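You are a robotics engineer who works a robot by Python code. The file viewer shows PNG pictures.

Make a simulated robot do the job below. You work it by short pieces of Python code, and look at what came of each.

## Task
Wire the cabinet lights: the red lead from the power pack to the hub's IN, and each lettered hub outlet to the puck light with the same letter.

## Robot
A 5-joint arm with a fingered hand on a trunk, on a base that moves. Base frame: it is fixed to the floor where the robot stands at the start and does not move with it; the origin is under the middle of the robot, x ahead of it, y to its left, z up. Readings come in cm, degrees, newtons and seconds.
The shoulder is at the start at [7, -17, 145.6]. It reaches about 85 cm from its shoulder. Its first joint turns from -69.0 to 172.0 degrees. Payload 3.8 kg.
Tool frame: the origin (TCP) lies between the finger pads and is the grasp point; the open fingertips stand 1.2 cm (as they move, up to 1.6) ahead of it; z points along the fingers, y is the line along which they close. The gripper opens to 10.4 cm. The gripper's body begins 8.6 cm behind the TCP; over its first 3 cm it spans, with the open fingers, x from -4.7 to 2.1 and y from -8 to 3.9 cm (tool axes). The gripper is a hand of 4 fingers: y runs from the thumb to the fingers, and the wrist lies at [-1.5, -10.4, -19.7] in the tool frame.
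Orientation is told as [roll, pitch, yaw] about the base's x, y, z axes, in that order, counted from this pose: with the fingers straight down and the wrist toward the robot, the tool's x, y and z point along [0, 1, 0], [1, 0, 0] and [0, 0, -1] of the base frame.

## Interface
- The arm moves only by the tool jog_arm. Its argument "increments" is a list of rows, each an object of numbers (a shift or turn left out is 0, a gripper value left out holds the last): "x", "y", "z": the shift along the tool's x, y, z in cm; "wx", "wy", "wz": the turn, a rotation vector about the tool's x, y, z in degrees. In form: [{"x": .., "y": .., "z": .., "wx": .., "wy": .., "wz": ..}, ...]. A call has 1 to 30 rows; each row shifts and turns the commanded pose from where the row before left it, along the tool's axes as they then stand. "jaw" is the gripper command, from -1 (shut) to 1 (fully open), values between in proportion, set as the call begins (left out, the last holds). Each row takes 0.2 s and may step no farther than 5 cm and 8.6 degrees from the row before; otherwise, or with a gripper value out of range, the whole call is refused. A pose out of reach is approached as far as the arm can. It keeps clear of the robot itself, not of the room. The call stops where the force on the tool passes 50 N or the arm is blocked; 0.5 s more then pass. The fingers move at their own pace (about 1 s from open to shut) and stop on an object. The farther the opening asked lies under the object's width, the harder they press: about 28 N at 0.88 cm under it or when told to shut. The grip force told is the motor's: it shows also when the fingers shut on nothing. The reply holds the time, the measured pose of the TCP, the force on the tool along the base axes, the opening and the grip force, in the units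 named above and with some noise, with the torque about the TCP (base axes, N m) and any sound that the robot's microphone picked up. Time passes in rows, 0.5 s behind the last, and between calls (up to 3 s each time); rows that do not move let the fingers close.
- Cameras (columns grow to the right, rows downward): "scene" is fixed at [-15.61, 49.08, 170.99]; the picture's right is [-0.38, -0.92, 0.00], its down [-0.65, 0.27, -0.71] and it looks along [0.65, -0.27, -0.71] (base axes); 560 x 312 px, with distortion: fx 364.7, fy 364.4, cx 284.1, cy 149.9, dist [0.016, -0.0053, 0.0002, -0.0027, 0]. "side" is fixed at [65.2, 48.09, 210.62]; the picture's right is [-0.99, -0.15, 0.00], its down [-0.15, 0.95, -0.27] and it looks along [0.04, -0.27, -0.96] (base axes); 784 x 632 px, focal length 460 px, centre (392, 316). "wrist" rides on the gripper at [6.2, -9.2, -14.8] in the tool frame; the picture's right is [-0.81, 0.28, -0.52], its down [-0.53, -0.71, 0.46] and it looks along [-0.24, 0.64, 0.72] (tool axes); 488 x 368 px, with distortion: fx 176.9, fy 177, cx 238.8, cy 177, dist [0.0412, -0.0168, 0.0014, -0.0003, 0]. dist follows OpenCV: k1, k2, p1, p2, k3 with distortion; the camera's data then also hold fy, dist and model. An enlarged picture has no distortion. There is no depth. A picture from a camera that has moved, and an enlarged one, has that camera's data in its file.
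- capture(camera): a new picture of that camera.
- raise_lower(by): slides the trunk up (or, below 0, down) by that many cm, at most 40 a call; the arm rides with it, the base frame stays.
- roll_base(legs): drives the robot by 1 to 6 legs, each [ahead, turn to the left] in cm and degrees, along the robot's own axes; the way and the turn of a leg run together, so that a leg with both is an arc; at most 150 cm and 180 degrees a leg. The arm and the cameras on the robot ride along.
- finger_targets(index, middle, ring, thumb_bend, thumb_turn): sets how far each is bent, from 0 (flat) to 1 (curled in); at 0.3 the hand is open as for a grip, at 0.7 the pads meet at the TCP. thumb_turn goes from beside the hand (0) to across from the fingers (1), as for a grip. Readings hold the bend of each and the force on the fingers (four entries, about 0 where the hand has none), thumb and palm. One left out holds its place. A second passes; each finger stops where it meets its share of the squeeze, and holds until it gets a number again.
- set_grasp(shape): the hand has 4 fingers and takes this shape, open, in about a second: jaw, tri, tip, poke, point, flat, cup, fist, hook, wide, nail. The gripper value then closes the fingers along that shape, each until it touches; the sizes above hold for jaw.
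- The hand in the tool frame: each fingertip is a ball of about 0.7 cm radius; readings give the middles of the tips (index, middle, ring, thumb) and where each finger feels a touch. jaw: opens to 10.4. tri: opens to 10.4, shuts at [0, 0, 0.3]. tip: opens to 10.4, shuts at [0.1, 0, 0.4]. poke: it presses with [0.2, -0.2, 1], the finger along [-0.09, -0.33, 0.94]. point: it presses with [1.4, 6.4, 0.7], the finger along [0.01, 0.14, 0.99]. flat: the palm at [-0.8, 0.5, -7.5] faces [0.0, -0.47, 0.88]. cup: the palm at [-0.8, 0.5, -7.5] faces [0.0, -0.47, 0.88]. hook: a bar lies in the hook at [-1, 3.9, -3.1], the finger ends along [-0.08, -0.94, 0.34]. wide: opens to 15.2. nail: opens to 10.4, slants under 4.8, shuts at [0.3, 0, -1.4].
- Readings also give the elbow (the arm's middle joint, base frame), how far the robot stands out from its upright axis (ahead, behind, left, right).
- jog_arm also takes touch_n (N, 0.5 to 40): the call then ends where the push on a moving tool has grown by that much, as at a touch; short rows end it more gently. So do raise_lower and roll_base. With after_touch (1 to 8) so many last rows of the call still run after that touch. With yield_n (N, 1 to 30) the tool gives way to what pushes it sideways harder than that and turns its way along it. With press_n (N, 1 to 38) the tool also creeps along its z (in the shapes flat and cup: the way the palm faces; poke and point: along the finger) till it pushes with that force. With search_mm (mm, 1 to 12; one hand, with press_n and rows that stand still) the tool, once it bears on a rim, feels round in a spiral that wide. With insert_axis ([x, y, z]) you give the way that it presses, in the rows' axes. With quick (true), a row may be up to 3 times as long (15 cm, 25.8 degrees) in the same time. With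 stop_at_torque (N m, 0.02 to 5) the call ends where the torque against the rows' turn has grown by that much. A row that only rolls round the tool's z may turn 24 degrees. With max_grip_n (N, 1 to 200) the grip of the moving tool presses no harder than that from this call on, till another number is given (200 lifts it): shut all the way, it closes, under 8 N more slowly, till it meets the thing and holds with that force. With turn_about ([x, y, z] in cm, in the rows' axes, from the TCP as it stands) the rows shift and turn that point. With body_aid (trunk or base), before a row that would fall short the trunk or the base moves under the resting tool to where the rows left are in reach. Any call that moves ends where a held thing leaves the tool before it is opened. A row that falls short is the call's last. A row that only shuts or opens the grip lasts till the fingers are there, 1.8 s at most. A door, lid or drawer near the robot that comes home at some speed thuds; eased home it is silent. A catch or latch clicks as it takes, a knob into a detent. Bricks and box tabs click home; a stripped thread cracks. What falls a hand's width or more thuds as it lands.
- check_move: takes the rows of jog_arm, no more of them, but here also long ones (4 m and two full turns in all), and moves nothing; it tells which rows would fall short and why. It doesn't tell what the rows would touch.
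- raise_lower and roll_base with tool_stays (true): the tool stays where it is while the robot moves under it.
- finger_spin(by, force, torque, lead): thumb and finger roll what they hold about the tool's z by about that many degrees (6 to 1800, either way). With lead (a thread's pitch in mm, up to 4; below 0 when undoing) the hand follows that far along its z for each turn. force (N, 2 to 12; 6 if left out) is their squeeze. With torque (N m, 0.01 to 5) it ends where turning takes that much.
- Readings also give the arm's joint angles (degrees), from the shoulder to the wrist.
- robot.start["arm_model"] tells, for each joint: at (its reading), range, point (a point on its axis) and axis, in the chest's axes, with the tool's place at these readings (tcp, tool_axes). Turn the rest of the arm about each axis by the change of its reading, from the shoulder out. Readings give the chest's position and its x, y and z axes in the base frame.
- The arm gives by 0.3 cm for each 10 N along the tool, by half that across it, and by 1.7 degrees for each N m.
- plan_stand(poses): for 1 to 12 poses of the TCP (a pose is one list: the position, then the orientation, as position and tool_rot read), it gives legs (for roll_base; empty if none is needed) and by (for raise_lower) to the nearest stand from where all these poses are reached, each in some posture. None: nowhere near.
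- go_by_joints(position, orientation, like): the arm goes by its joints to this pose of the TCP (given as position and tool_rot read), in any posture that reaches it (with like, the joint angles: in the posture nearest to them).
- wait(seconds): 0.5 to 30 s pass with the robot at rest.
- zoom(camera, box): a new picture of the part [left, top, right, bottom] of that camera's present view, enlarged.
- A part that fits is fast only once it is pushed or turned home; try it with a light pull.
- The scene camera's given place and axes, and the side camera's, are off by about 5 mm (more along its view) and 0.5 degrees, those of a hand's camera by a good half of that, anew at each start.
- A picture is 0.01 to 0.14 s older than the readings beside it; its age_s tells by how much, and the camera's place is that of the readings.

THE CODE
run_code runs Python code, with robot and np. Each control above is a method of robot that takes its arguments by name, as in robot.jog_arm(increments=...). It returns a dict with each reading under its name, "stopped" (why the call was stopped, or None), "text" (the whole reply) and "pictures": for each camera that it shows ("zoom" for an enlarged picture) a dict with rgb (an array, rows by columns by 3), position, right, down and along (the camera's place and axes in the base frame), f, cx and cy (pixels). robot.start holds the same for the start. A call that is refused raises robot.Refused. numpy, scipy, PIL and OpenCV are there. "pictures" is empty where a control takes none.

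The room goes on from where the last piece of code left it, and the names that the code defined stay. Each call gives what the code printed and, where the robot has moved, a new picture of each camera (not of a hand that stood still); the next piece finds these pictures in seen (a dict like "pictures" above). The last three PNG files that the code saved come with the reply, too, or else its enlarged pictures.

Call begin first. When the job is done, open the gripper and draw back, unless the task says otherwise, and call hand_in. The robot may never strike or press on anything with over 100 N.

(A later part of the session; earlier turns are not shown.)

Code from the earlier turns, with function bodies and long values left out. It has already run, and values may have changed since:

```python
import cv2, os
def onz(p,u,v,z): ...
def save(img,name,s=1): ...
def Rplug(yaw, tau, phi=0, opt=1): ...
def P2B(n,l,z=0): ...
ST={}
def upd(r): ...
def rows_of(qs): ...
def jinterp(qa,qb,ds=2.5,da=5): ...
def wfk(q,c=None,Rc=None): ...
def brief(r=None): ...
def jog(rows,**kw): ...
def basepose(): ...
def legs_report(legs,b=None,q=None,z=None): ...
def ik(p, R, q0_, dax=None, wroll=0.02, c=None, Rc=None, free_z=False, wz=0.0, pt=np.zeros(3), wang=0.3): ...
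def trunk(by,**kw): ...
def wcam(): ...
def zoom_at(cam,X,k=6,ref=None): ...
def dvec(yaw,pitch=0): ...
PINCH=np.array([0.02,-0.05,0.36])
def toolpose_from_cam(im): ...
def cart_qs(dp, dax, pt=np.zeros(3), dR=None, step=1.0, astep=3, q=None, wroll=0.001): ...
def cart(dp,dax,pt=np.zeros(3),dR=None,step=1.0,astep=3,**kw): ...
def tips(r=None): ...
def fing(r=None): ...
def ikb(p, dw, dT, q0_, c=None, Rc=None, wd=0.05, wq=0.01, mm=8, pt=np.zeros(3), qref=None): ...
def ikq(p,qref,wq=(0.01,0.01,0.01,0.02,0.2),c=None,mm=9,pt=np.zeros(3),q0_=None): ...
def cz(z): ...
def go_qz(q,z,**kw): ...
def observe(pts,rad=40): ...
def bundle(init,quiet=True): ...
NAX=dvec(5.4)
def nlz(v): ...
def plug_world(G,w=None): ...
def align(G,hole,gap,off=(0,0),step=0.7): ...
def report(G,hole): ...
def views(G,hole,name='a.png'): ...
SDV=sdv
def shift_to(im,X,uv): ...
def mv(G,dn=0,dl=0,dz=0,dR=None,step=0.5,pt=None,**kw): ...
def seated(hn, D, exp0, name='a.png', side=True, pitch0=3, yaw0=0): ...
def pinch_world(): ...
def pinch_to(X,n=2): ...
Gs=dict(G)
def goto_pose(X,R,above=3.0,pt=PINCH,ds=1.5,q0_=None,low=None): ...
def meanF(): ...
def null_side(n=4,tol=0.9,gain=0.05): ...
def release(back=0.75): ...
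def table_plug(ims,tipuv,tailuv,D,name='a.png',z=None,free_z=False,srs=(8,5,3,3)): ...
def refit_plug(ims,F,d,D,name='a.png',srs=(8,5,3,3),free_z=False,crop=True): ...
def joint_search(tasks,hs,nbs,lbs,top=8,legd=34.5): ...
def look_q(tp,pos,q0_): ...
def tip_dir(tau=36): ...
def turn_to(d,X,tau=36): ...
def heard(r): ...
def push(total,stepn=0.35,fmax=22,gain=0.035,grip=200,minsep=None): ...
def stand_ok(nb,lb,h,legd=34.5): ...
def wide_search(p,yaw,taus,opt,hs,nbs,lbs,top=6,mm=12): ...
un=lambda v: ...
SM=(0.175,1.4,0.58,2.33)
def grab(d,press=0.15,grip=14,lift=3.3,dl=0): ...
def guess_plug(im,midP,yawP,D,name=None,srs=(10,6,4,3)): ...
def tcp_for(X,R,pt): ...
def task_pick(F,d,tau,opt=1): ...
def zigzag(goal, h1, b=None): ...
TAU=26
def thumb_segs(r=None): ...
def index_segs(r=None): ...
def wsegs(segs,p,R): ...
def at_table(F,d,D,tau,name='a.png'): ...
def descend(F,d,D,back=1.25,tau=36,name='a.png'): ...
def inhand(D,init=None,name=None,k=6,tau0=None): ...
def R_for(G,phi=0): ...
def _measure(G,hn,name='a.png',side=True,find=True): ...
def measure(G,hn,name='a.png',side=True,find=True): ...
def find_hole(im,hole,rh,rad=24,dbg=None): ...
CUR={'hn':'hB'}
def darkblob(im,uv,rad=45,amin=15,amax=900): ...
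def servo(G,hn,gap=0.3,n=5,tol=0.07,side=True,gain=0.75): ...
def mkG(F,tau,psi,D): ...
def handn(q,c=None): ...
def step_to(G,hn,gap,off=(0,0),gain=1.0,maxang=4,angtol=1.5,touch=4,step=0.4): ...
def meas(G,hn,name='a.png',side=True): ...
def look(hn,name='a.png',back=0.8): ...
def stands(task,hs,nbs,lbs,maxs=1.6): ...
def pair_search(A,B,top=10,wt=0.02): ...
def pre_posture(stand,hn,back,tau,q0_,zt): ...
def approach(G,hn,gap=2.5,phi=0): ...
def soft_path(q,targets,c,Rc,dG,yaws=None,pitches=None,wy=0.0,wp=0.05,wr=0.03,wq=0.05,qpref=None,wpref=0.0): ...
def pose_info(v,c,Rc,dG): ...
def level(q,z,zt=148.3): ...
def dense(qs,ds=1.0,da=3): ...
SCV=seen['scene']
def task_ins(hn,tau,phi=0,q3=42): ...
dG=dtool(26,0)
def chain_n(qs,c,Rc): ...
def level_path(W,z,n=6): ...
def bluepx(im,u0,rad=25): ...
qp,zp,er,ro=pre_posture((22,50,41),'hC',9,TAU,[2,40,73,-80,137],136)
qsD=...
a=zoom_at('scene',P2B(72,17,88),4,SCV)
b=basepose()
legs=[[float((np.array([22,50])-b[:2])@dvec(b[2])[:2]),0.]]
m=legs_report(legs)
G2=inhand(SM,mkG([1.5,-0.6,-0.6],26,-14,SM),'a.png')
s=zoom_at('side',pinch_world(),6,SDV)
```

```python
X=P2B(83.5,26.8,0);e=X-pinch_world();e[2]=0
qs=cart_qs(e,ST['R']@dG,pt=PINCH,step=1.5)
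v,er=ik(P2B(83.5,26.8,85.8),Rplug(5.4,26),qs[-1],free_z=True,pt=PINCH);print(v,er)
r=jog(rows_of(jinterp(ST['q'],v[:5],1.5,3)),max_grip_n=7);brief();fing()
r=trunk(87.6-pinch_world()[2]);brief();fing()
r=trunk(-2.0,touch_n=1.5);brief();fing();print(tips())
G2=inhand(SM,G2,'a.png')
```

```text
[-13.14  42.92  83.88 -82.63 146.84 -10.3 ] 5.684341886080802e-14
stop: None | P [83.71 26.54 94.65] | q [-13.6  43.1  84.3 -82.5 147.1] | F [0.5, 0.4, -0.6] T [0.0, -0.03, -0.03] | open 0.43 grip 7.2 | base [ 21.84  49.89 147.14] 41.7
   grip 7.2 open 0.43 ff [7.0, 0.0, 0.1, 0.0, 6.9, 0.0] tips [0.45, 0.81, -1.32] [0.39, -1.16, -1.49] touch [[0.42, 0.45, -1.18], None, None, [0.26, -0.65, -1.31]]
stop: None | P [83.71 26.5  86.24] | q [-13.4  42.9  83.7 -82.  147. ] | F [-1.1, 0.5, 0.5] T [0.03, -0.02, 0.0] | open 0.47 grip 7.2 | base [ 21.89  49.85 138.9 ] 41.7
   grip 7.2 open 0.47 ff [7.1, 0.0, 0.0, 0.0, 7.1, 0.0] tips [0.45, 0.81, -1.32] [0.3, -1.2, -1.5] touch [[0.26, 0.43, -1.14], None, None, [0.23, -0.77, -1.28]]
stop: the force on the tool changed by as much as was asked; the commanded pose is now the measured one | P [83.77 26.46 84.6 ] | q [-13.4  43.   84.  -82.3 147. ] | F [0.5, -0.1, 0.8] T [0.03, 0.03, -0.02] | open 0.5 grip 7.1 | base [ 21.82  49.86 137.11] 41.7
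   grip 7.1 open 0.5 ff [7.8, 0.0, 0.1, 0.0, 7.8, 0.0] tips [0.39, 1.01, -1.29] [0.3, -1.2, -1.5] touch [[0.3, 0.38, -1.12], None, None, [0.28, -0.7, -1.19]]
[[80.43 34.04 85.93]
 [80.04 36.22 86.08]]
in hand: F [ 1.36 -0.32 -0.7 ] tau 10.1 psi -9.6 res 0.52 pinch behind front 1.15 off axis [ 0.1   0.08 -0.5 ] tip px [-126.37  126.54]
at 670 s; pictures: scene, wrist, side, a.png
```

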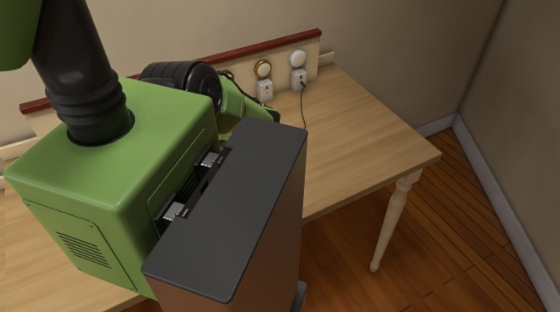

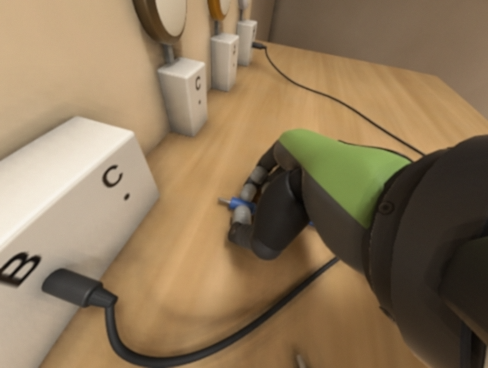

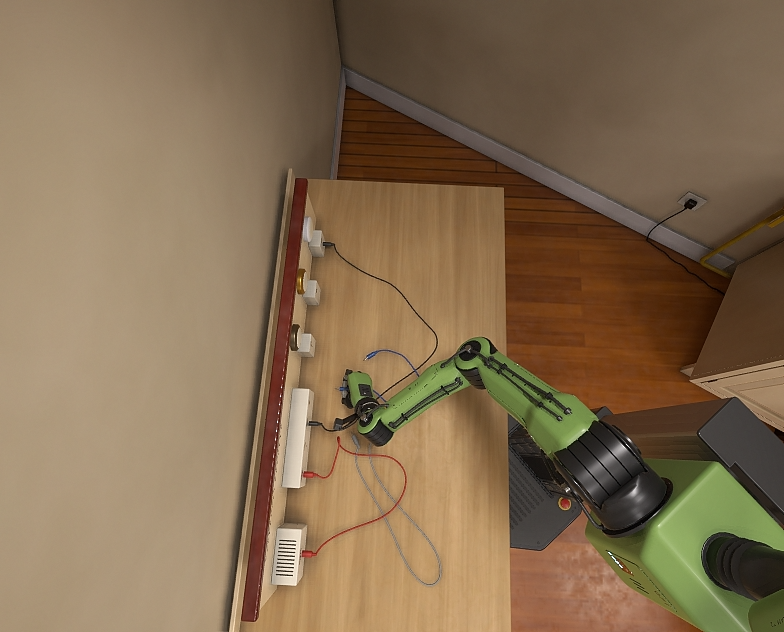

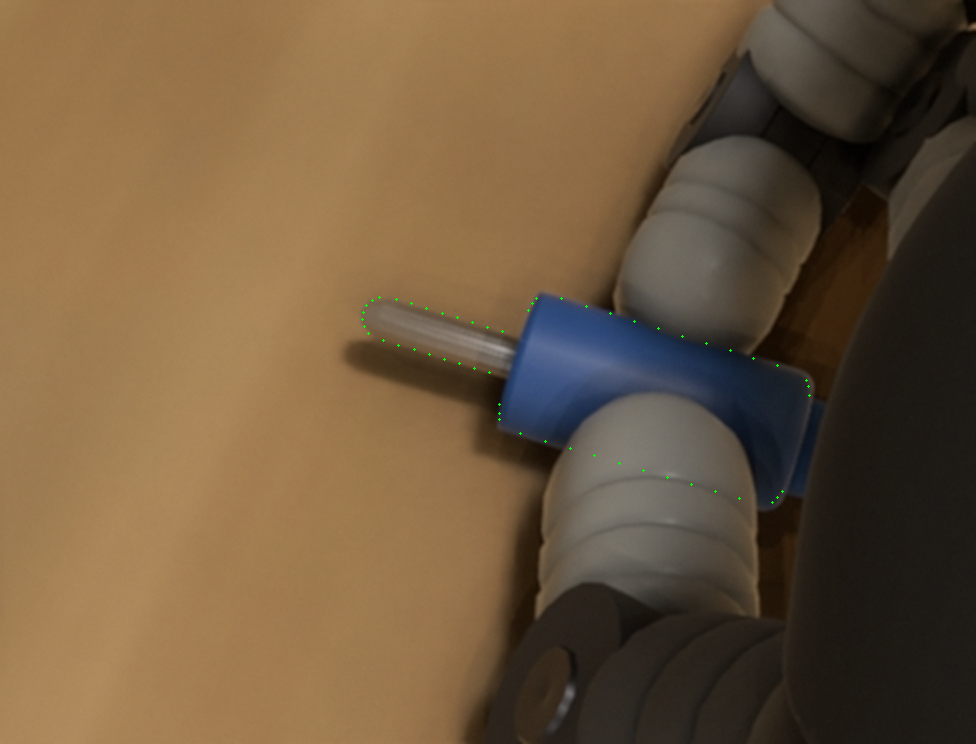

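```python
r=jog([{}]*5,jaw=-0.65);brief()
r=upd(robot.wait(seconds=1))
p,R=toolpose_from_cam(wcam());d0=dvec(5.4+1);F0=p+R@PINCH+1.2*d0;F0[2]=85.61
Fb,db=at_table(F0,d0,SM,TAU);print(tips())
s=zoom_at('side',pinch_world(),6,SDV);save(cv2.resize(s['rgb'][166:466,242:542],None,fx=3,fy=3,interpolation=cv2.INTER_CUBIC),'b.png')
```

```text
stop: None | P [83.78 26.43 84.59] | q [-13.4  43.1  83.9 -82.3 147. ] | F [0.9, 0.4, -0.4] T [0.02, 0.0, -0.01] | open 1.82 grip 0.0 | base [ 21.82  49.86 137.11] 41.7
plug mid [80.38 35.45 85.61] P [83.65 26.85 85.61] yaw base -2.0 P -8.0 pitch -0.0 res 0.26
pinch behind front 1.33, left -0.38, above axis 0.28, yaw err 7.7, roll 0.0
[[80.42 33.28 85.97]
 [79.99 36.68 86.02]]
at 673 s; pictures: scene, wrist, side, a.png, b.png
```

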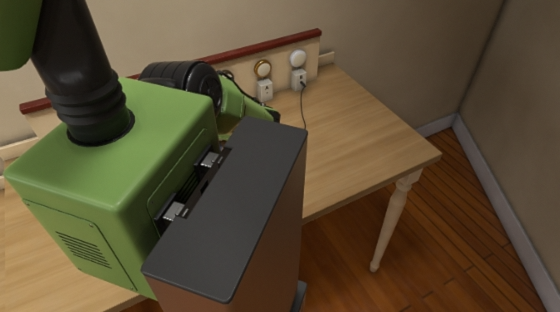

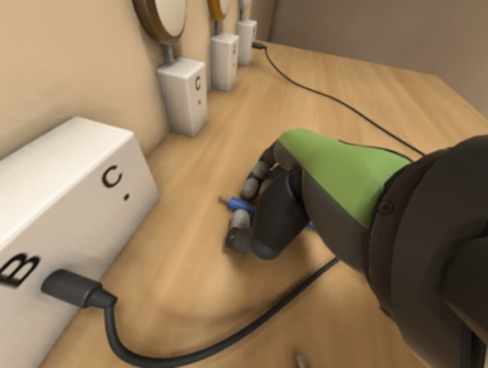

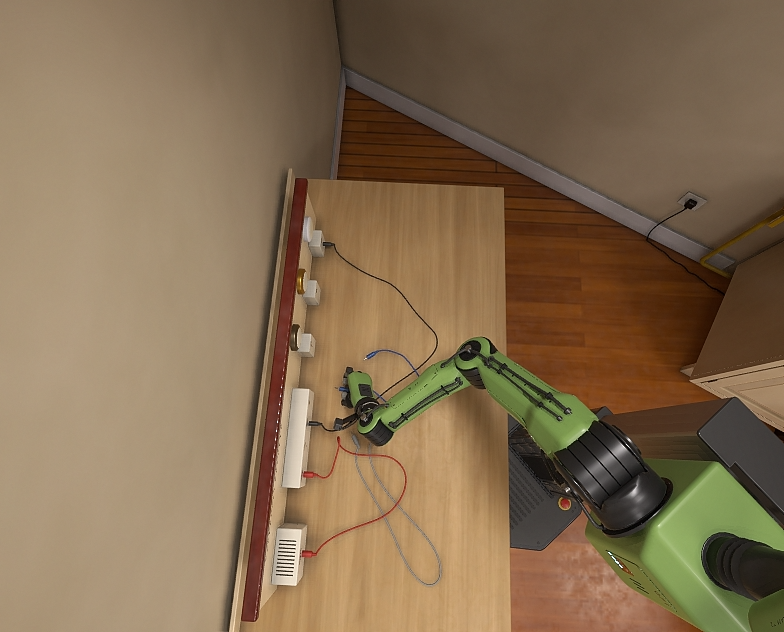

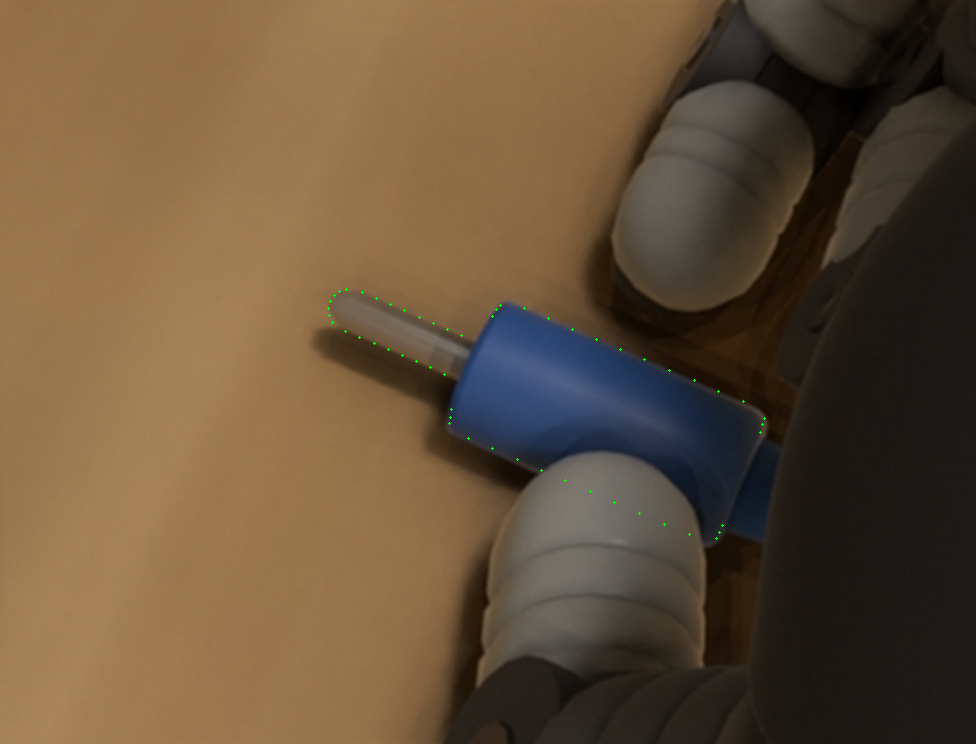

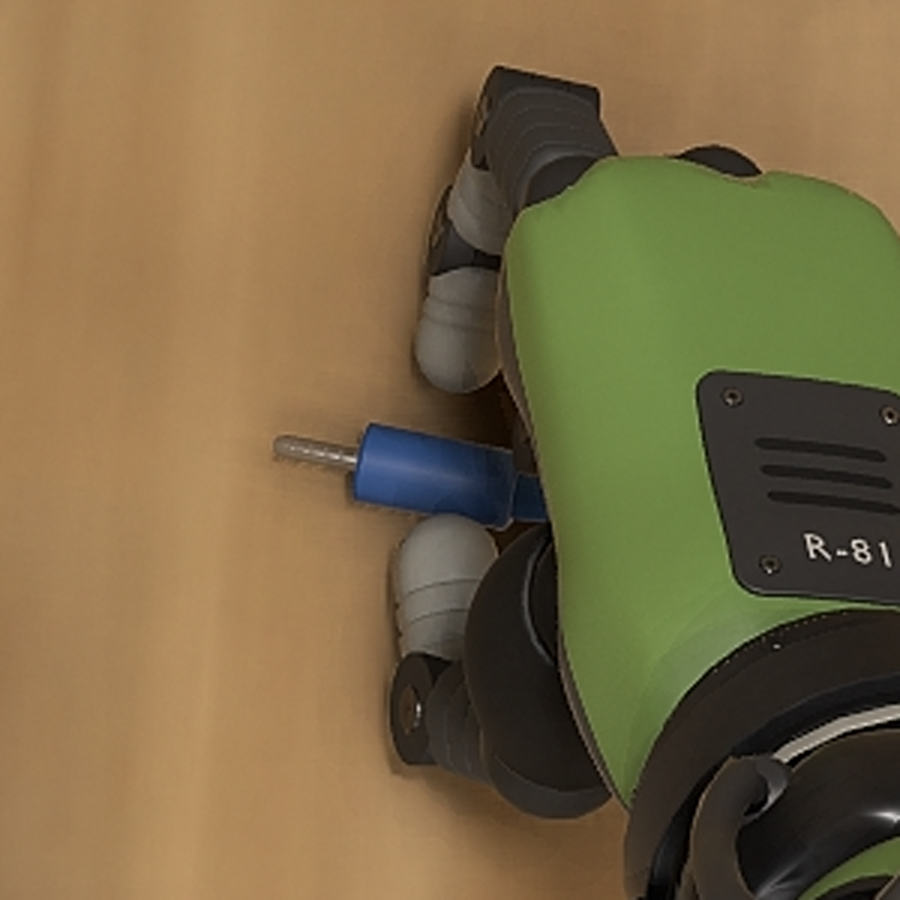

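```python
qs=cart_qs([0,0,0.1],wfk(ST['q'])[1]@dG,pt=PINCH,dR=[0,0,-6.0],astep=1.5);print(pose_info(qs[-1],ST['c'],ST['Rc'],dG))
r=jog(rows_of(qs));r=trunk(-0.5,touch_n=1.5);print(r['stopped'],tips())
Fb,db=at_table(Fb,db,SM,TAU,'b.png')
r=jog([{}]*7,jaw=-1,max_grip_n=8);brief();fing()
r=trunk(3.5);brief();fing()
G=inhand(SM,mkG([1.35,-0.2,-0.55],25.5,0,SM),'a.png')
```

```text
[83.42 26.47 86.1  -6.16  0.23 -0.04]
the force on the tool changed by as much as was asked; the commanded pose is now the measured one [[80.07 33.33 85.86]
 [79.99 36.76 85.92]]
plug mid [80.45 35.5  85.61] P [83.72 26.89 85.61] yaw base -3.0 P -9.0 pitch -0.0 res 0.23
pinch behind front 1.34, left -0.37, above axis 0.22, yaw err 3.0, roll 0.1
stop: None | P [83.63 26.47 84.5 ] | q [-10.2  41.8  81.5 -85.8 149. ] | F [-0.1, 0.0, 1.1] T [0.02, 0.03, 0.02] | open 0.68 grip 3.3 | base [ 21.81  49.86 137.11] 41.7
   grip 3.3 open 0.68 ff [3.4, 0.1, 0.0, 0.0, 3.2, 0.0] tips [0.29, 0.9, -1.4] [0.39, -1.31, -1.51] touch [[0.39, 0.47, -1.21], None, None, [0.23, -0.74, -1.39]]
stop: None | P [83.75 26.44 87.83] | q [-10.3  41.8  81.8 -86.1 149. ] | F [0.5, -0.5, -0.2] T [0.02, 0.0, 0.0] | open 0.68 grip 3.8 | base [ 21.86  49.75 140.55] 41.7
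   grip 3.8 open 0.68 ff [2.7, 0.1, 0.0, 0.0, 2.8, 0.1] tips [0.28, 0.93, -1.31] [0.39, -1.31, -1.51] touch [[0.3, 0.4, -1.15], None, None, [0.2, -0.65, -1.29]]
in hand: F [ 1.42 -0.21 -0.58] tau 26.0 psi 1.0 res 0.48 pinch behind front 1.34 off axis [ 0.12  0.1  -0.25] tip px [-129.33  121.7 ]
at 678 s; pictures: scene, wrist, side, b.png, a.png
```

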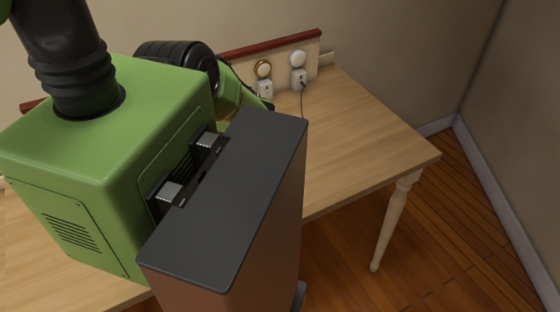

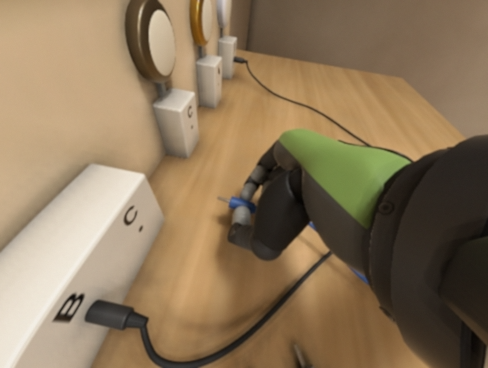

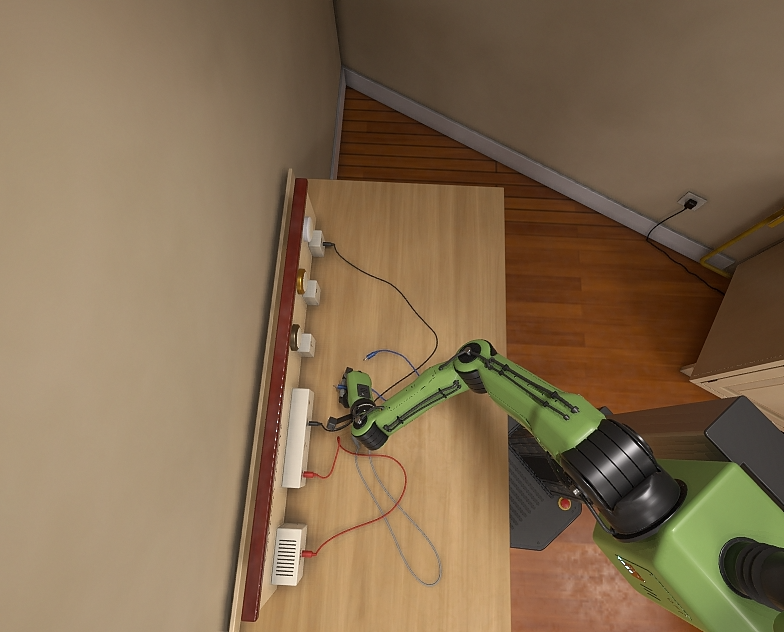

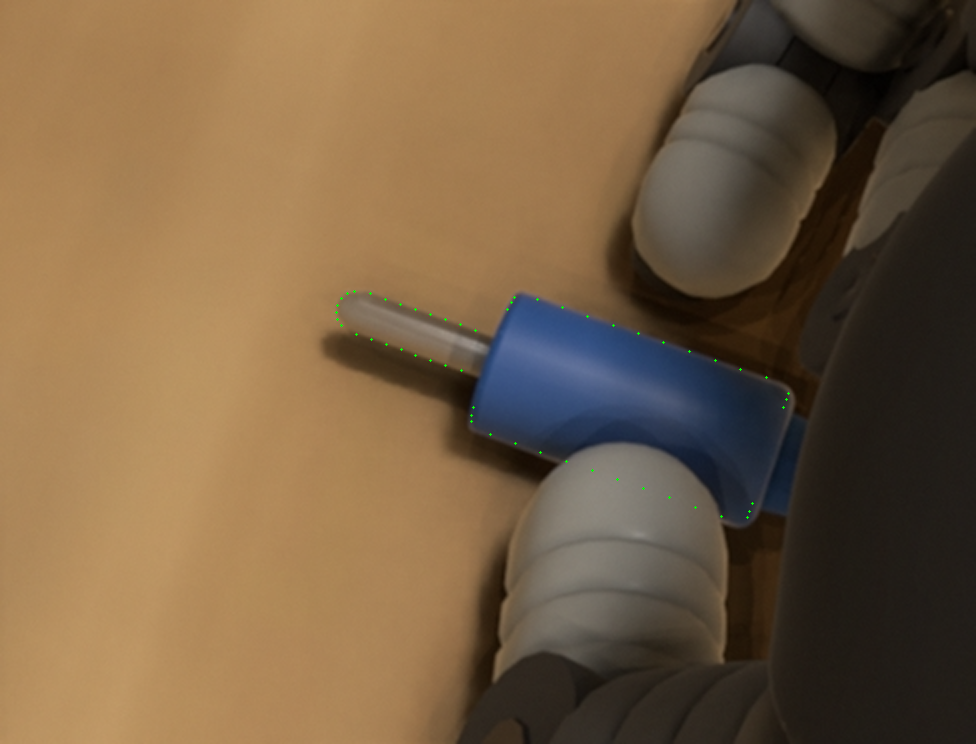

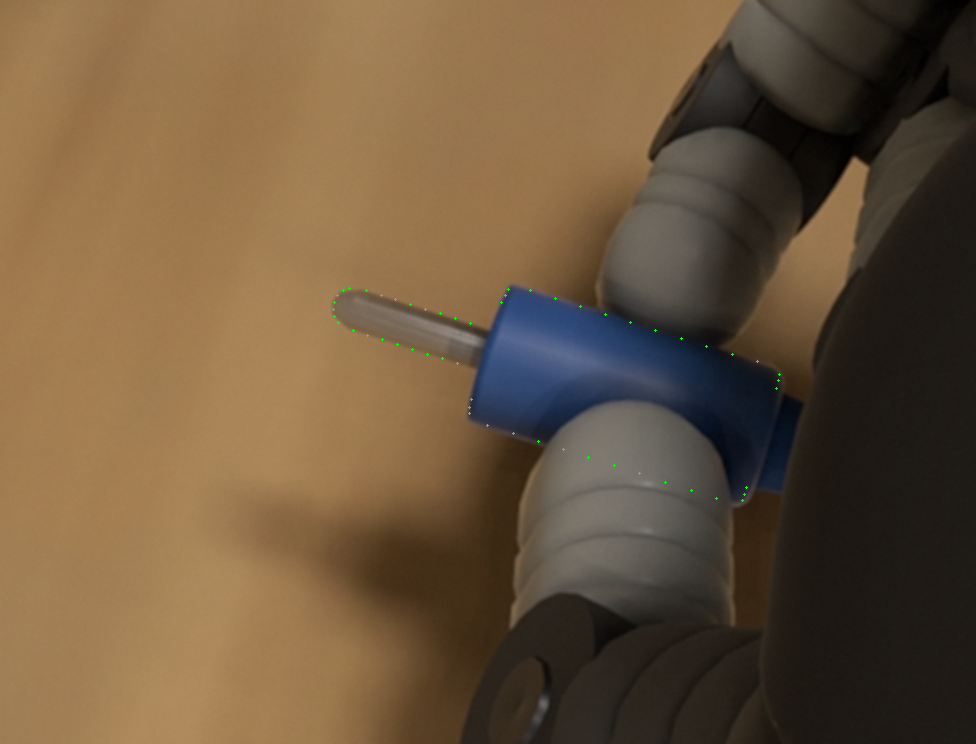

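```python
jog([{}]*2,jaw=-1,max_grip_n=11);fing()
approach(G,'hC',phi=5)
CUR['hn']='hC';G=measure(G,'hC','a.png')
```

```text
grip 4.5 open 0.63 ff [3.9, 0.1, 0.0, 0.1, 4.1, 0.0] tips [0.47, 0.83, -1.47] [0.39, -1.31, -1.51] touch [[0.29, 0.36, -1.14], None, None, [0.17, -0.66, -1.34]]
at hole q [ -0.    39.66  72.31 -77.47 139.28   0.22] err 7.702283255639486e-12
clearance [ 88.86  88.52 105.09]
stop: None | P [86.47 30.64 87.9 ] | q [ -5.6  39.9  79.7 -81.3 143. ] | F [0.3, -0.3, -0.9] T [-0.04, -0.03, 0.02] | open 0.63 grip 5.4 | base [ 21.66  49.81 140.64] 41.7
tip-hole (n,l,z) [-2.61 -0.06 -0.02] yaw -0.5 pitch -0.0 roll 4 F [ 0.27 -0.33 -0.9 ] stop None
measured tip-hole [-2.76 -0.14 -0.09] yaw 1.2 pitch 0.4 res 0.26 | in hand F [ 1.39 -0.2  -0.5 ] tau 25.8 psi -0.7 | hole seen True [0.16 0.12 0.  ]
at 682 s; pictures: scene, wrist, side, a.png
```

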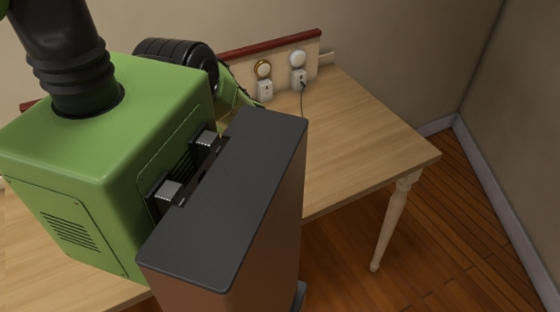

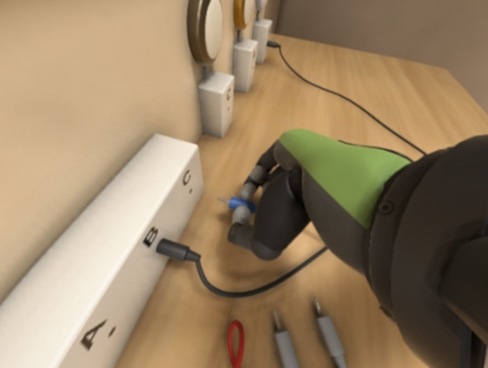

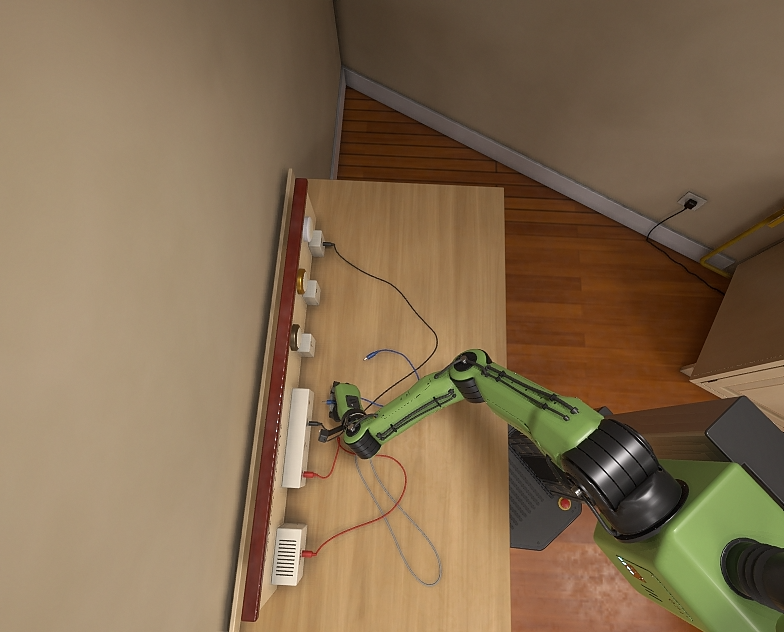

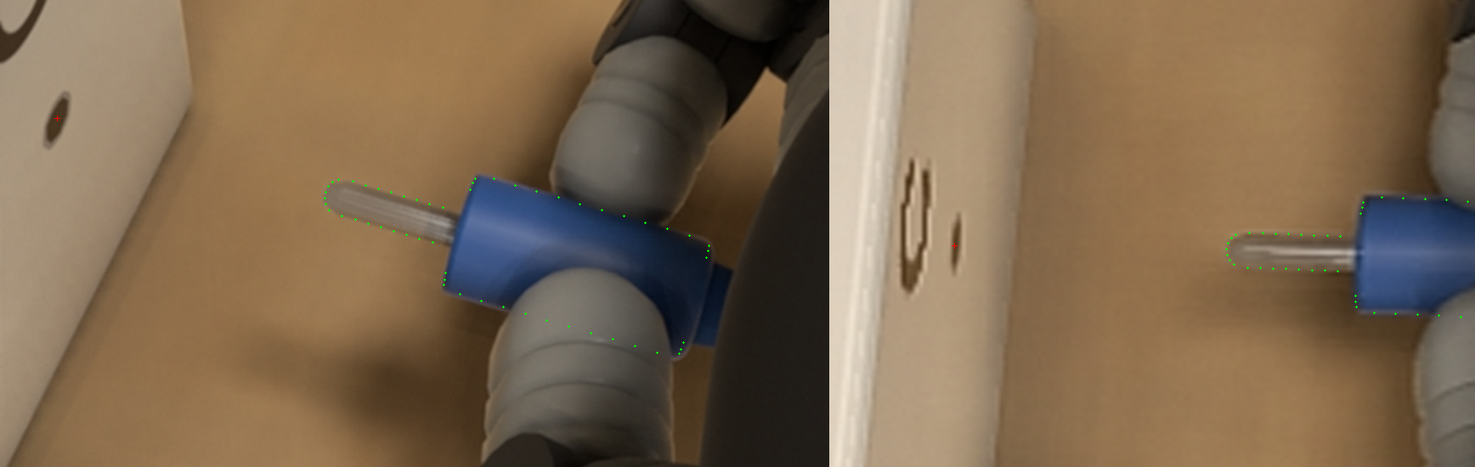

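```python
step_to(G,'hC',1.0);G=meas(G,'hC',None)
step_to(G,'hC',0.3,step=0.25);G=meas(G,'hC','a.png')
if np.hypot(*G['err'][1:])>0.08: step_to(G,'hC',0.25,step=0.15,gain=0.8);G=meas(G,'hC','b.png')
print(ST['q'])
```

```text
moved: stop None | F [ 1.1 -0.1 -0.4] | TCP [87.73 31.66 87.97] grip 5.0 
measured tip-hole [-1.13  0.05  0.14] yaw 0.9 pitch -0.1 res 0.25 | in hand F [ 1.42 -0.27 -0.6 ] tau 26.0 psi -0.4 | hole seen True [ 0.11  0.22 -0.08]
  moved: stop None | F [ 0.45  0.56 -0.2 ] | TCP [88.61 31.69 87.97] grip 5.3 
measured tip-hole [-0.19 -0.02 -0.06] yaw 0.5 pitch -0.1 res 0.25 | in hand F [ 1.4 -0.2 -0.5] tau 26.1 psi 0.2 | hole seen True [ 0.1   0.24 -0.1 ]
[ -0.6  39.6  73.3 -78.4 139.9]
at 686 s; pictures: scene, wrist, side, a.png
```

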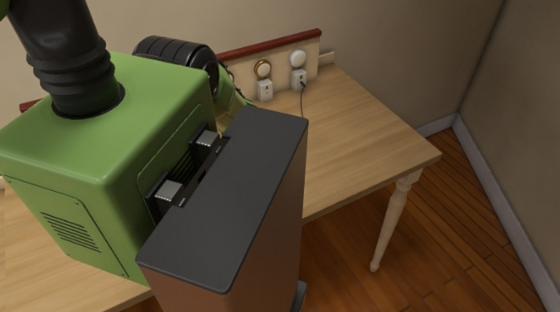

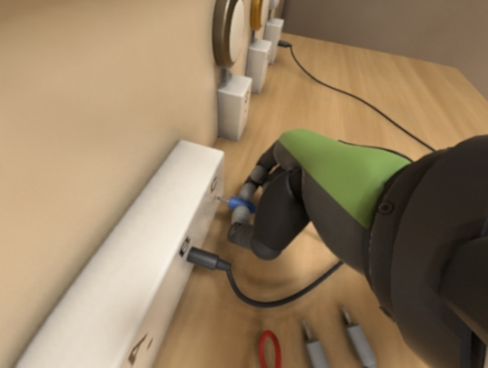

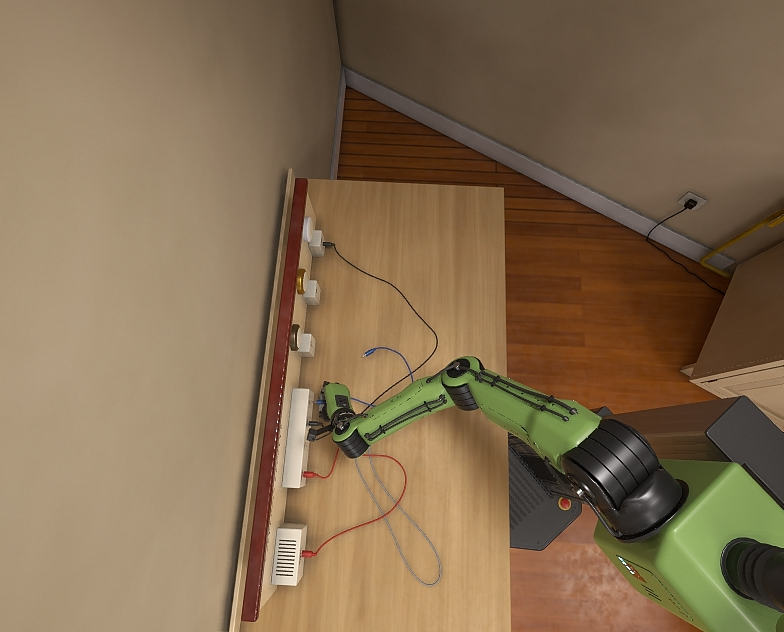

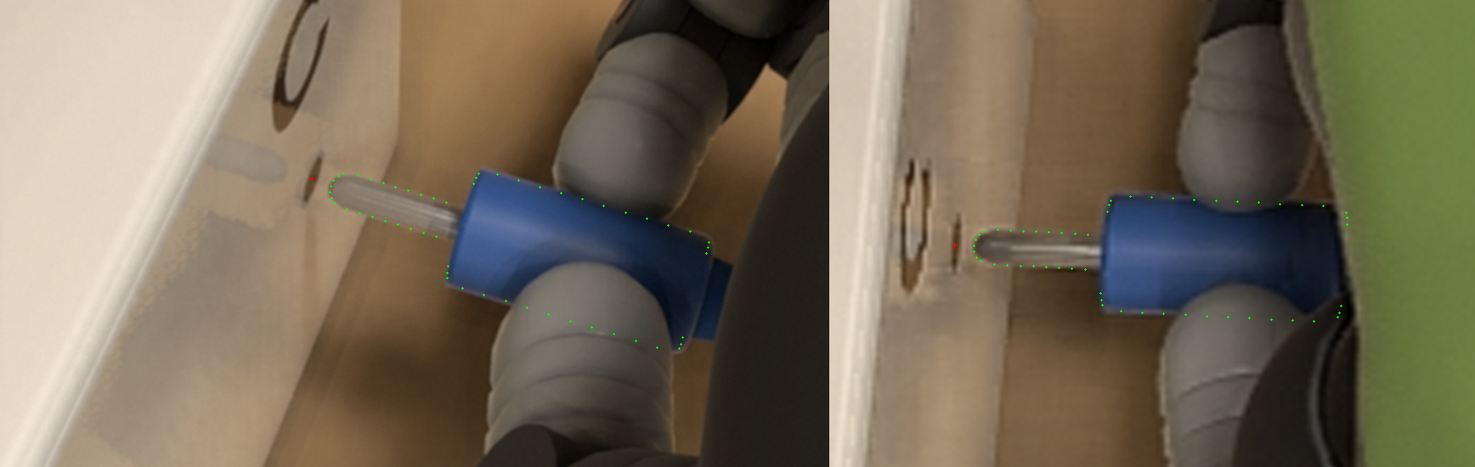

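```python
mv(G,0.8,0.0,-0.03,step=0.15,touch_n=3)
look('hC','a.png',back=0.6);
```

```text
moved: stop None | F [-1.71 -0.04  0.4 ] | TCP [89.28 31.52 87.83] grip 9.7
at 689 s; pictures: scene, wrist, side, a.png
```

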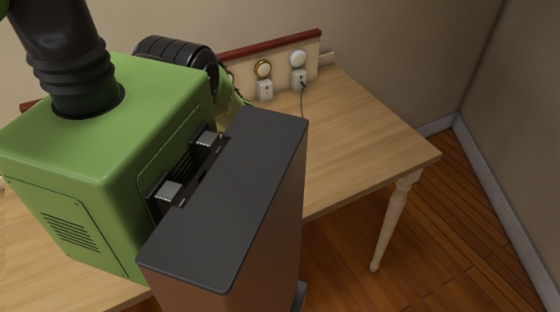

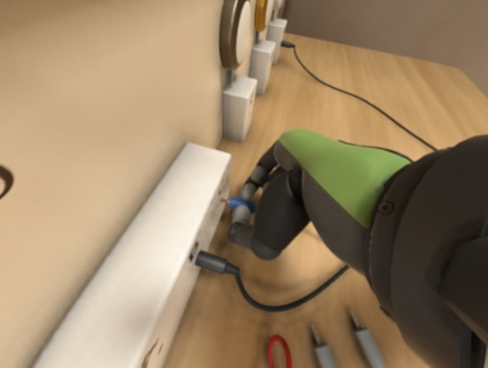

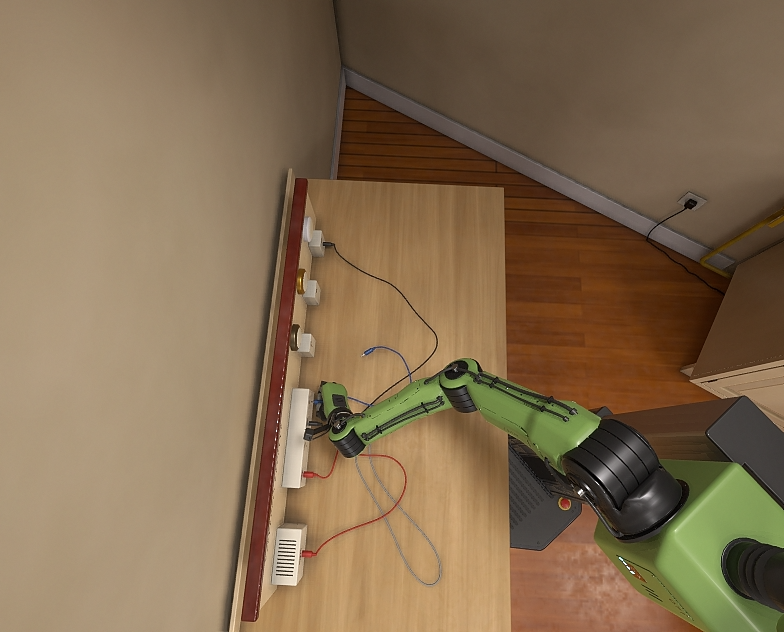

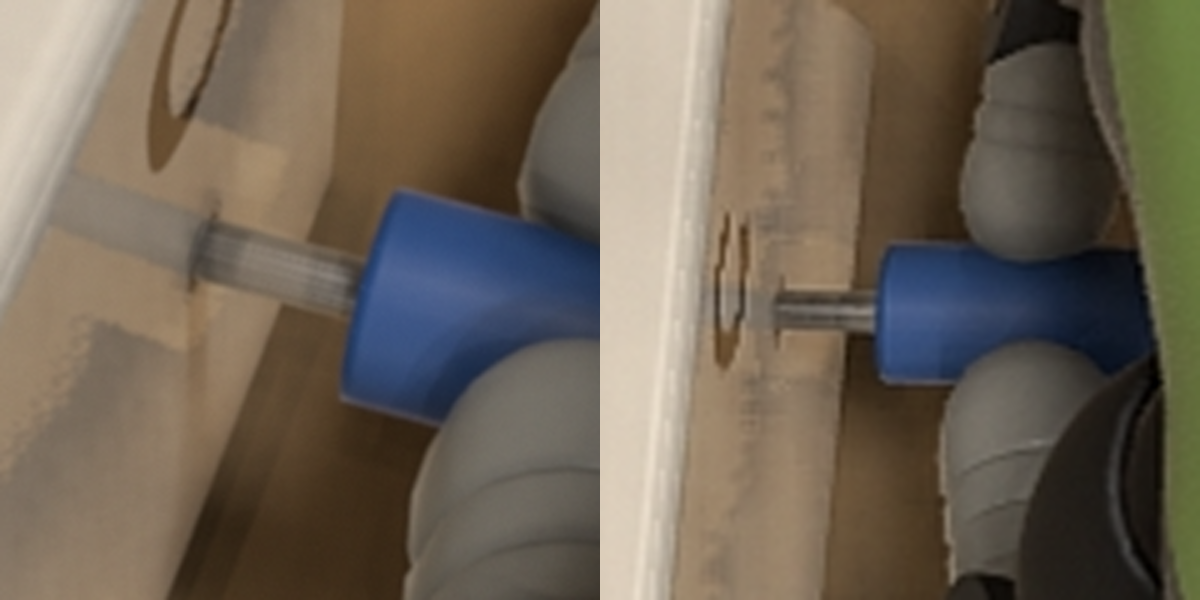

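```python
r=jog([{}]*4,jaw=-1,max_grip_n=200);brief()
sn=push(1.8,stepn=0.3,fmax=18);print(sn)
if sn: push(0.15,stepn=0.15,fmax=18)
look('hC','a.png',back=0.6);
```

```text
stop: None | P [89.67 30.64 87.81] | q [  0.9  39.6  71.2 -77.4 139. ] | F [-2.7, 0.2, -0.9] T [0.02, -0.03, 0.0] | open 0.39 grip 28.2 | base [ 21.67  49.88 140.66] 41.7
  0.30 F [-3.36  0.62  0.7 ] TCP [89.69 31.59 87.84] grip 28.4 sep 2.04 [] 
  0.60 F [-5.27  1.6   0.2 ] TCP [89.82 31.59 87.85] grip 28.0 sep 2.04 [] 
  0.90 F [-9.65 -0.09 -1.3 ] TCP [89.83 31.57 87.78] grip 27.7 sep 2.09 [] 
  1.20 F [-8.68 -0.48  0.1 ] TCP [90.18 31.68 87.79] grip 27.9 sep 1.98 [] 
  1.50 F [-9.31  1.38 -0.2 ] TCP [90.51 31.59 87.77] grip 27.7 sep 1.98 ['heard: snap'] 
True
  0.15 F [-14.33   1.45   1.6 ] TCP [90.55 31.59 87.77] grip 27.7 sep 1.98 []
at 696 s; pictures: scene, wrist, side, a.png
```

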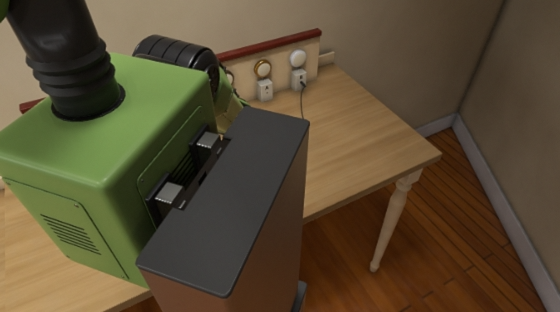

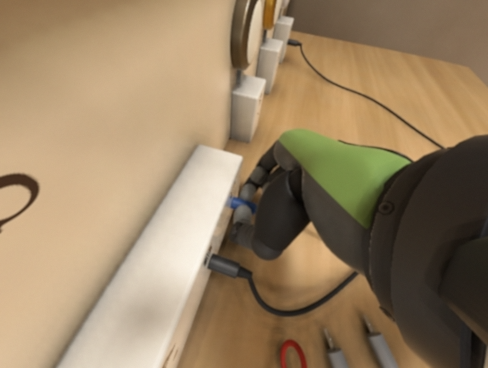

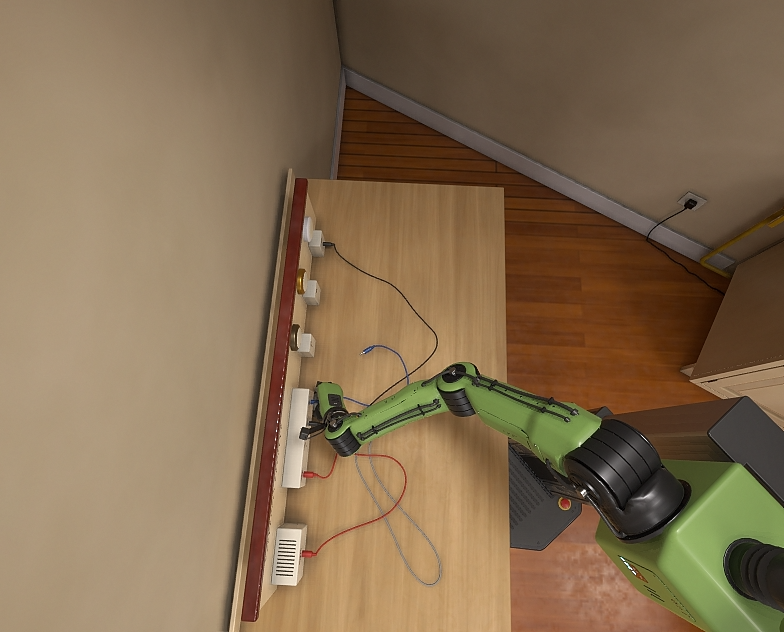

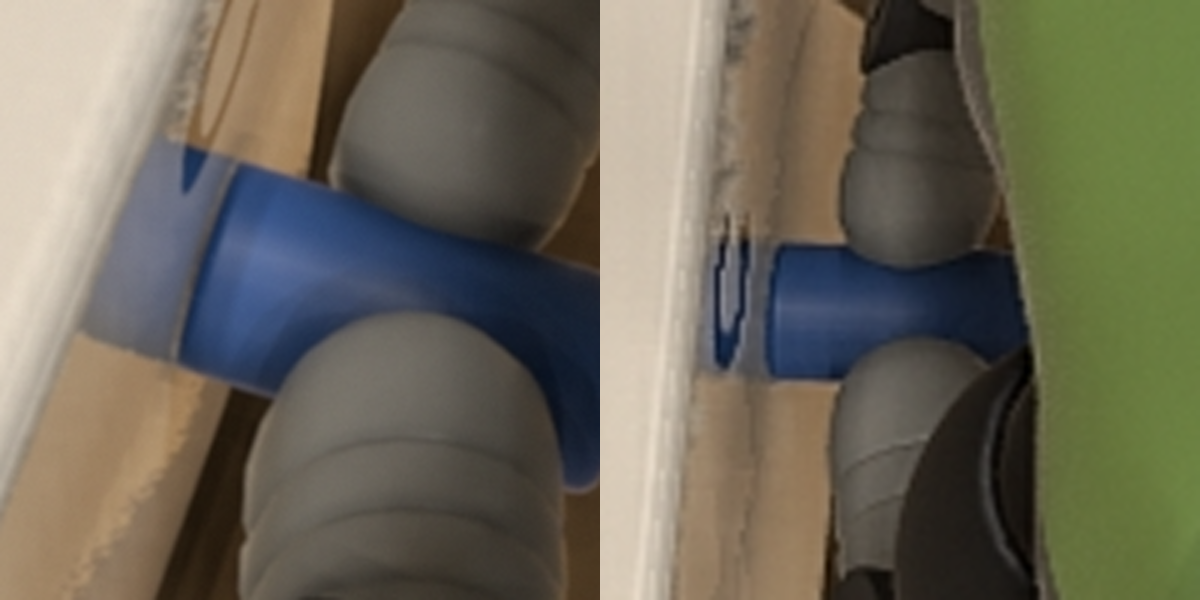

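```python
def release(back=0.6,jaw=-0.62):
    Gs['d']=ST['R'].T@NAX
    if back: mv(Gs,-back,0,0,pt=PINCH,step=0.3)
    r=jog([{}]*6,jaw=jaw);brief()
    cart([0,0,2.0]-0.6*NAX,NAX,pt=PINCH,step=0.8);r=cart([0,0,3]-4*NAX,NAX,pt=PINCH,step=1.2);brief()
release(0.7)
look('hC','b.png')
trunk(6)
s=zoom_at('side',P2B(77,16,85.6),6,SDV)
A_=onz(SDV,361.5,354.5,85.6);B_=onz(SDV,371,348,85.6);d=(A_-B_)/np.linalg.norm(A_-B_)
Fb1,db1=refit_plug([s],A_-1.4*d,d,SM,'a.png',(14,10,6,4,3))
```

```text
moved: stop None | F [-2.2   1.21 -0.5 ] | TCP [90.5  31.59 87.79] grip 27.8 
stop: None | P [90.88 30.61 87.82] | q [  2.4  39.6  68.9 -75.2 138.5] | F [0.5, -0.1, 0.8] T [-0.01, -0.01, -0.01] | open 2.1 grip 0.1 | base [ 21.75  49.84 140.7 ] 41.7
stop: None | P [85.85 30.73 92.87] | q [ -7.9  43.5  90.1 -91.5 143.1] | F [-0.8, 0.3, -1.2] T [0.01, 0.01, 0.02] | open 2.1 grip 0.0 | base [ 21.75  49.84 140.7 ] 41.7
plug mid [75.81 23.81 85.6 ] P [77.88 15.76 85.6 ] yaw base 40.6 P 34.6 pitch 0.0 res 0.26
at 703 s; pictures: scene, wrist, side, b.png, a.png
```

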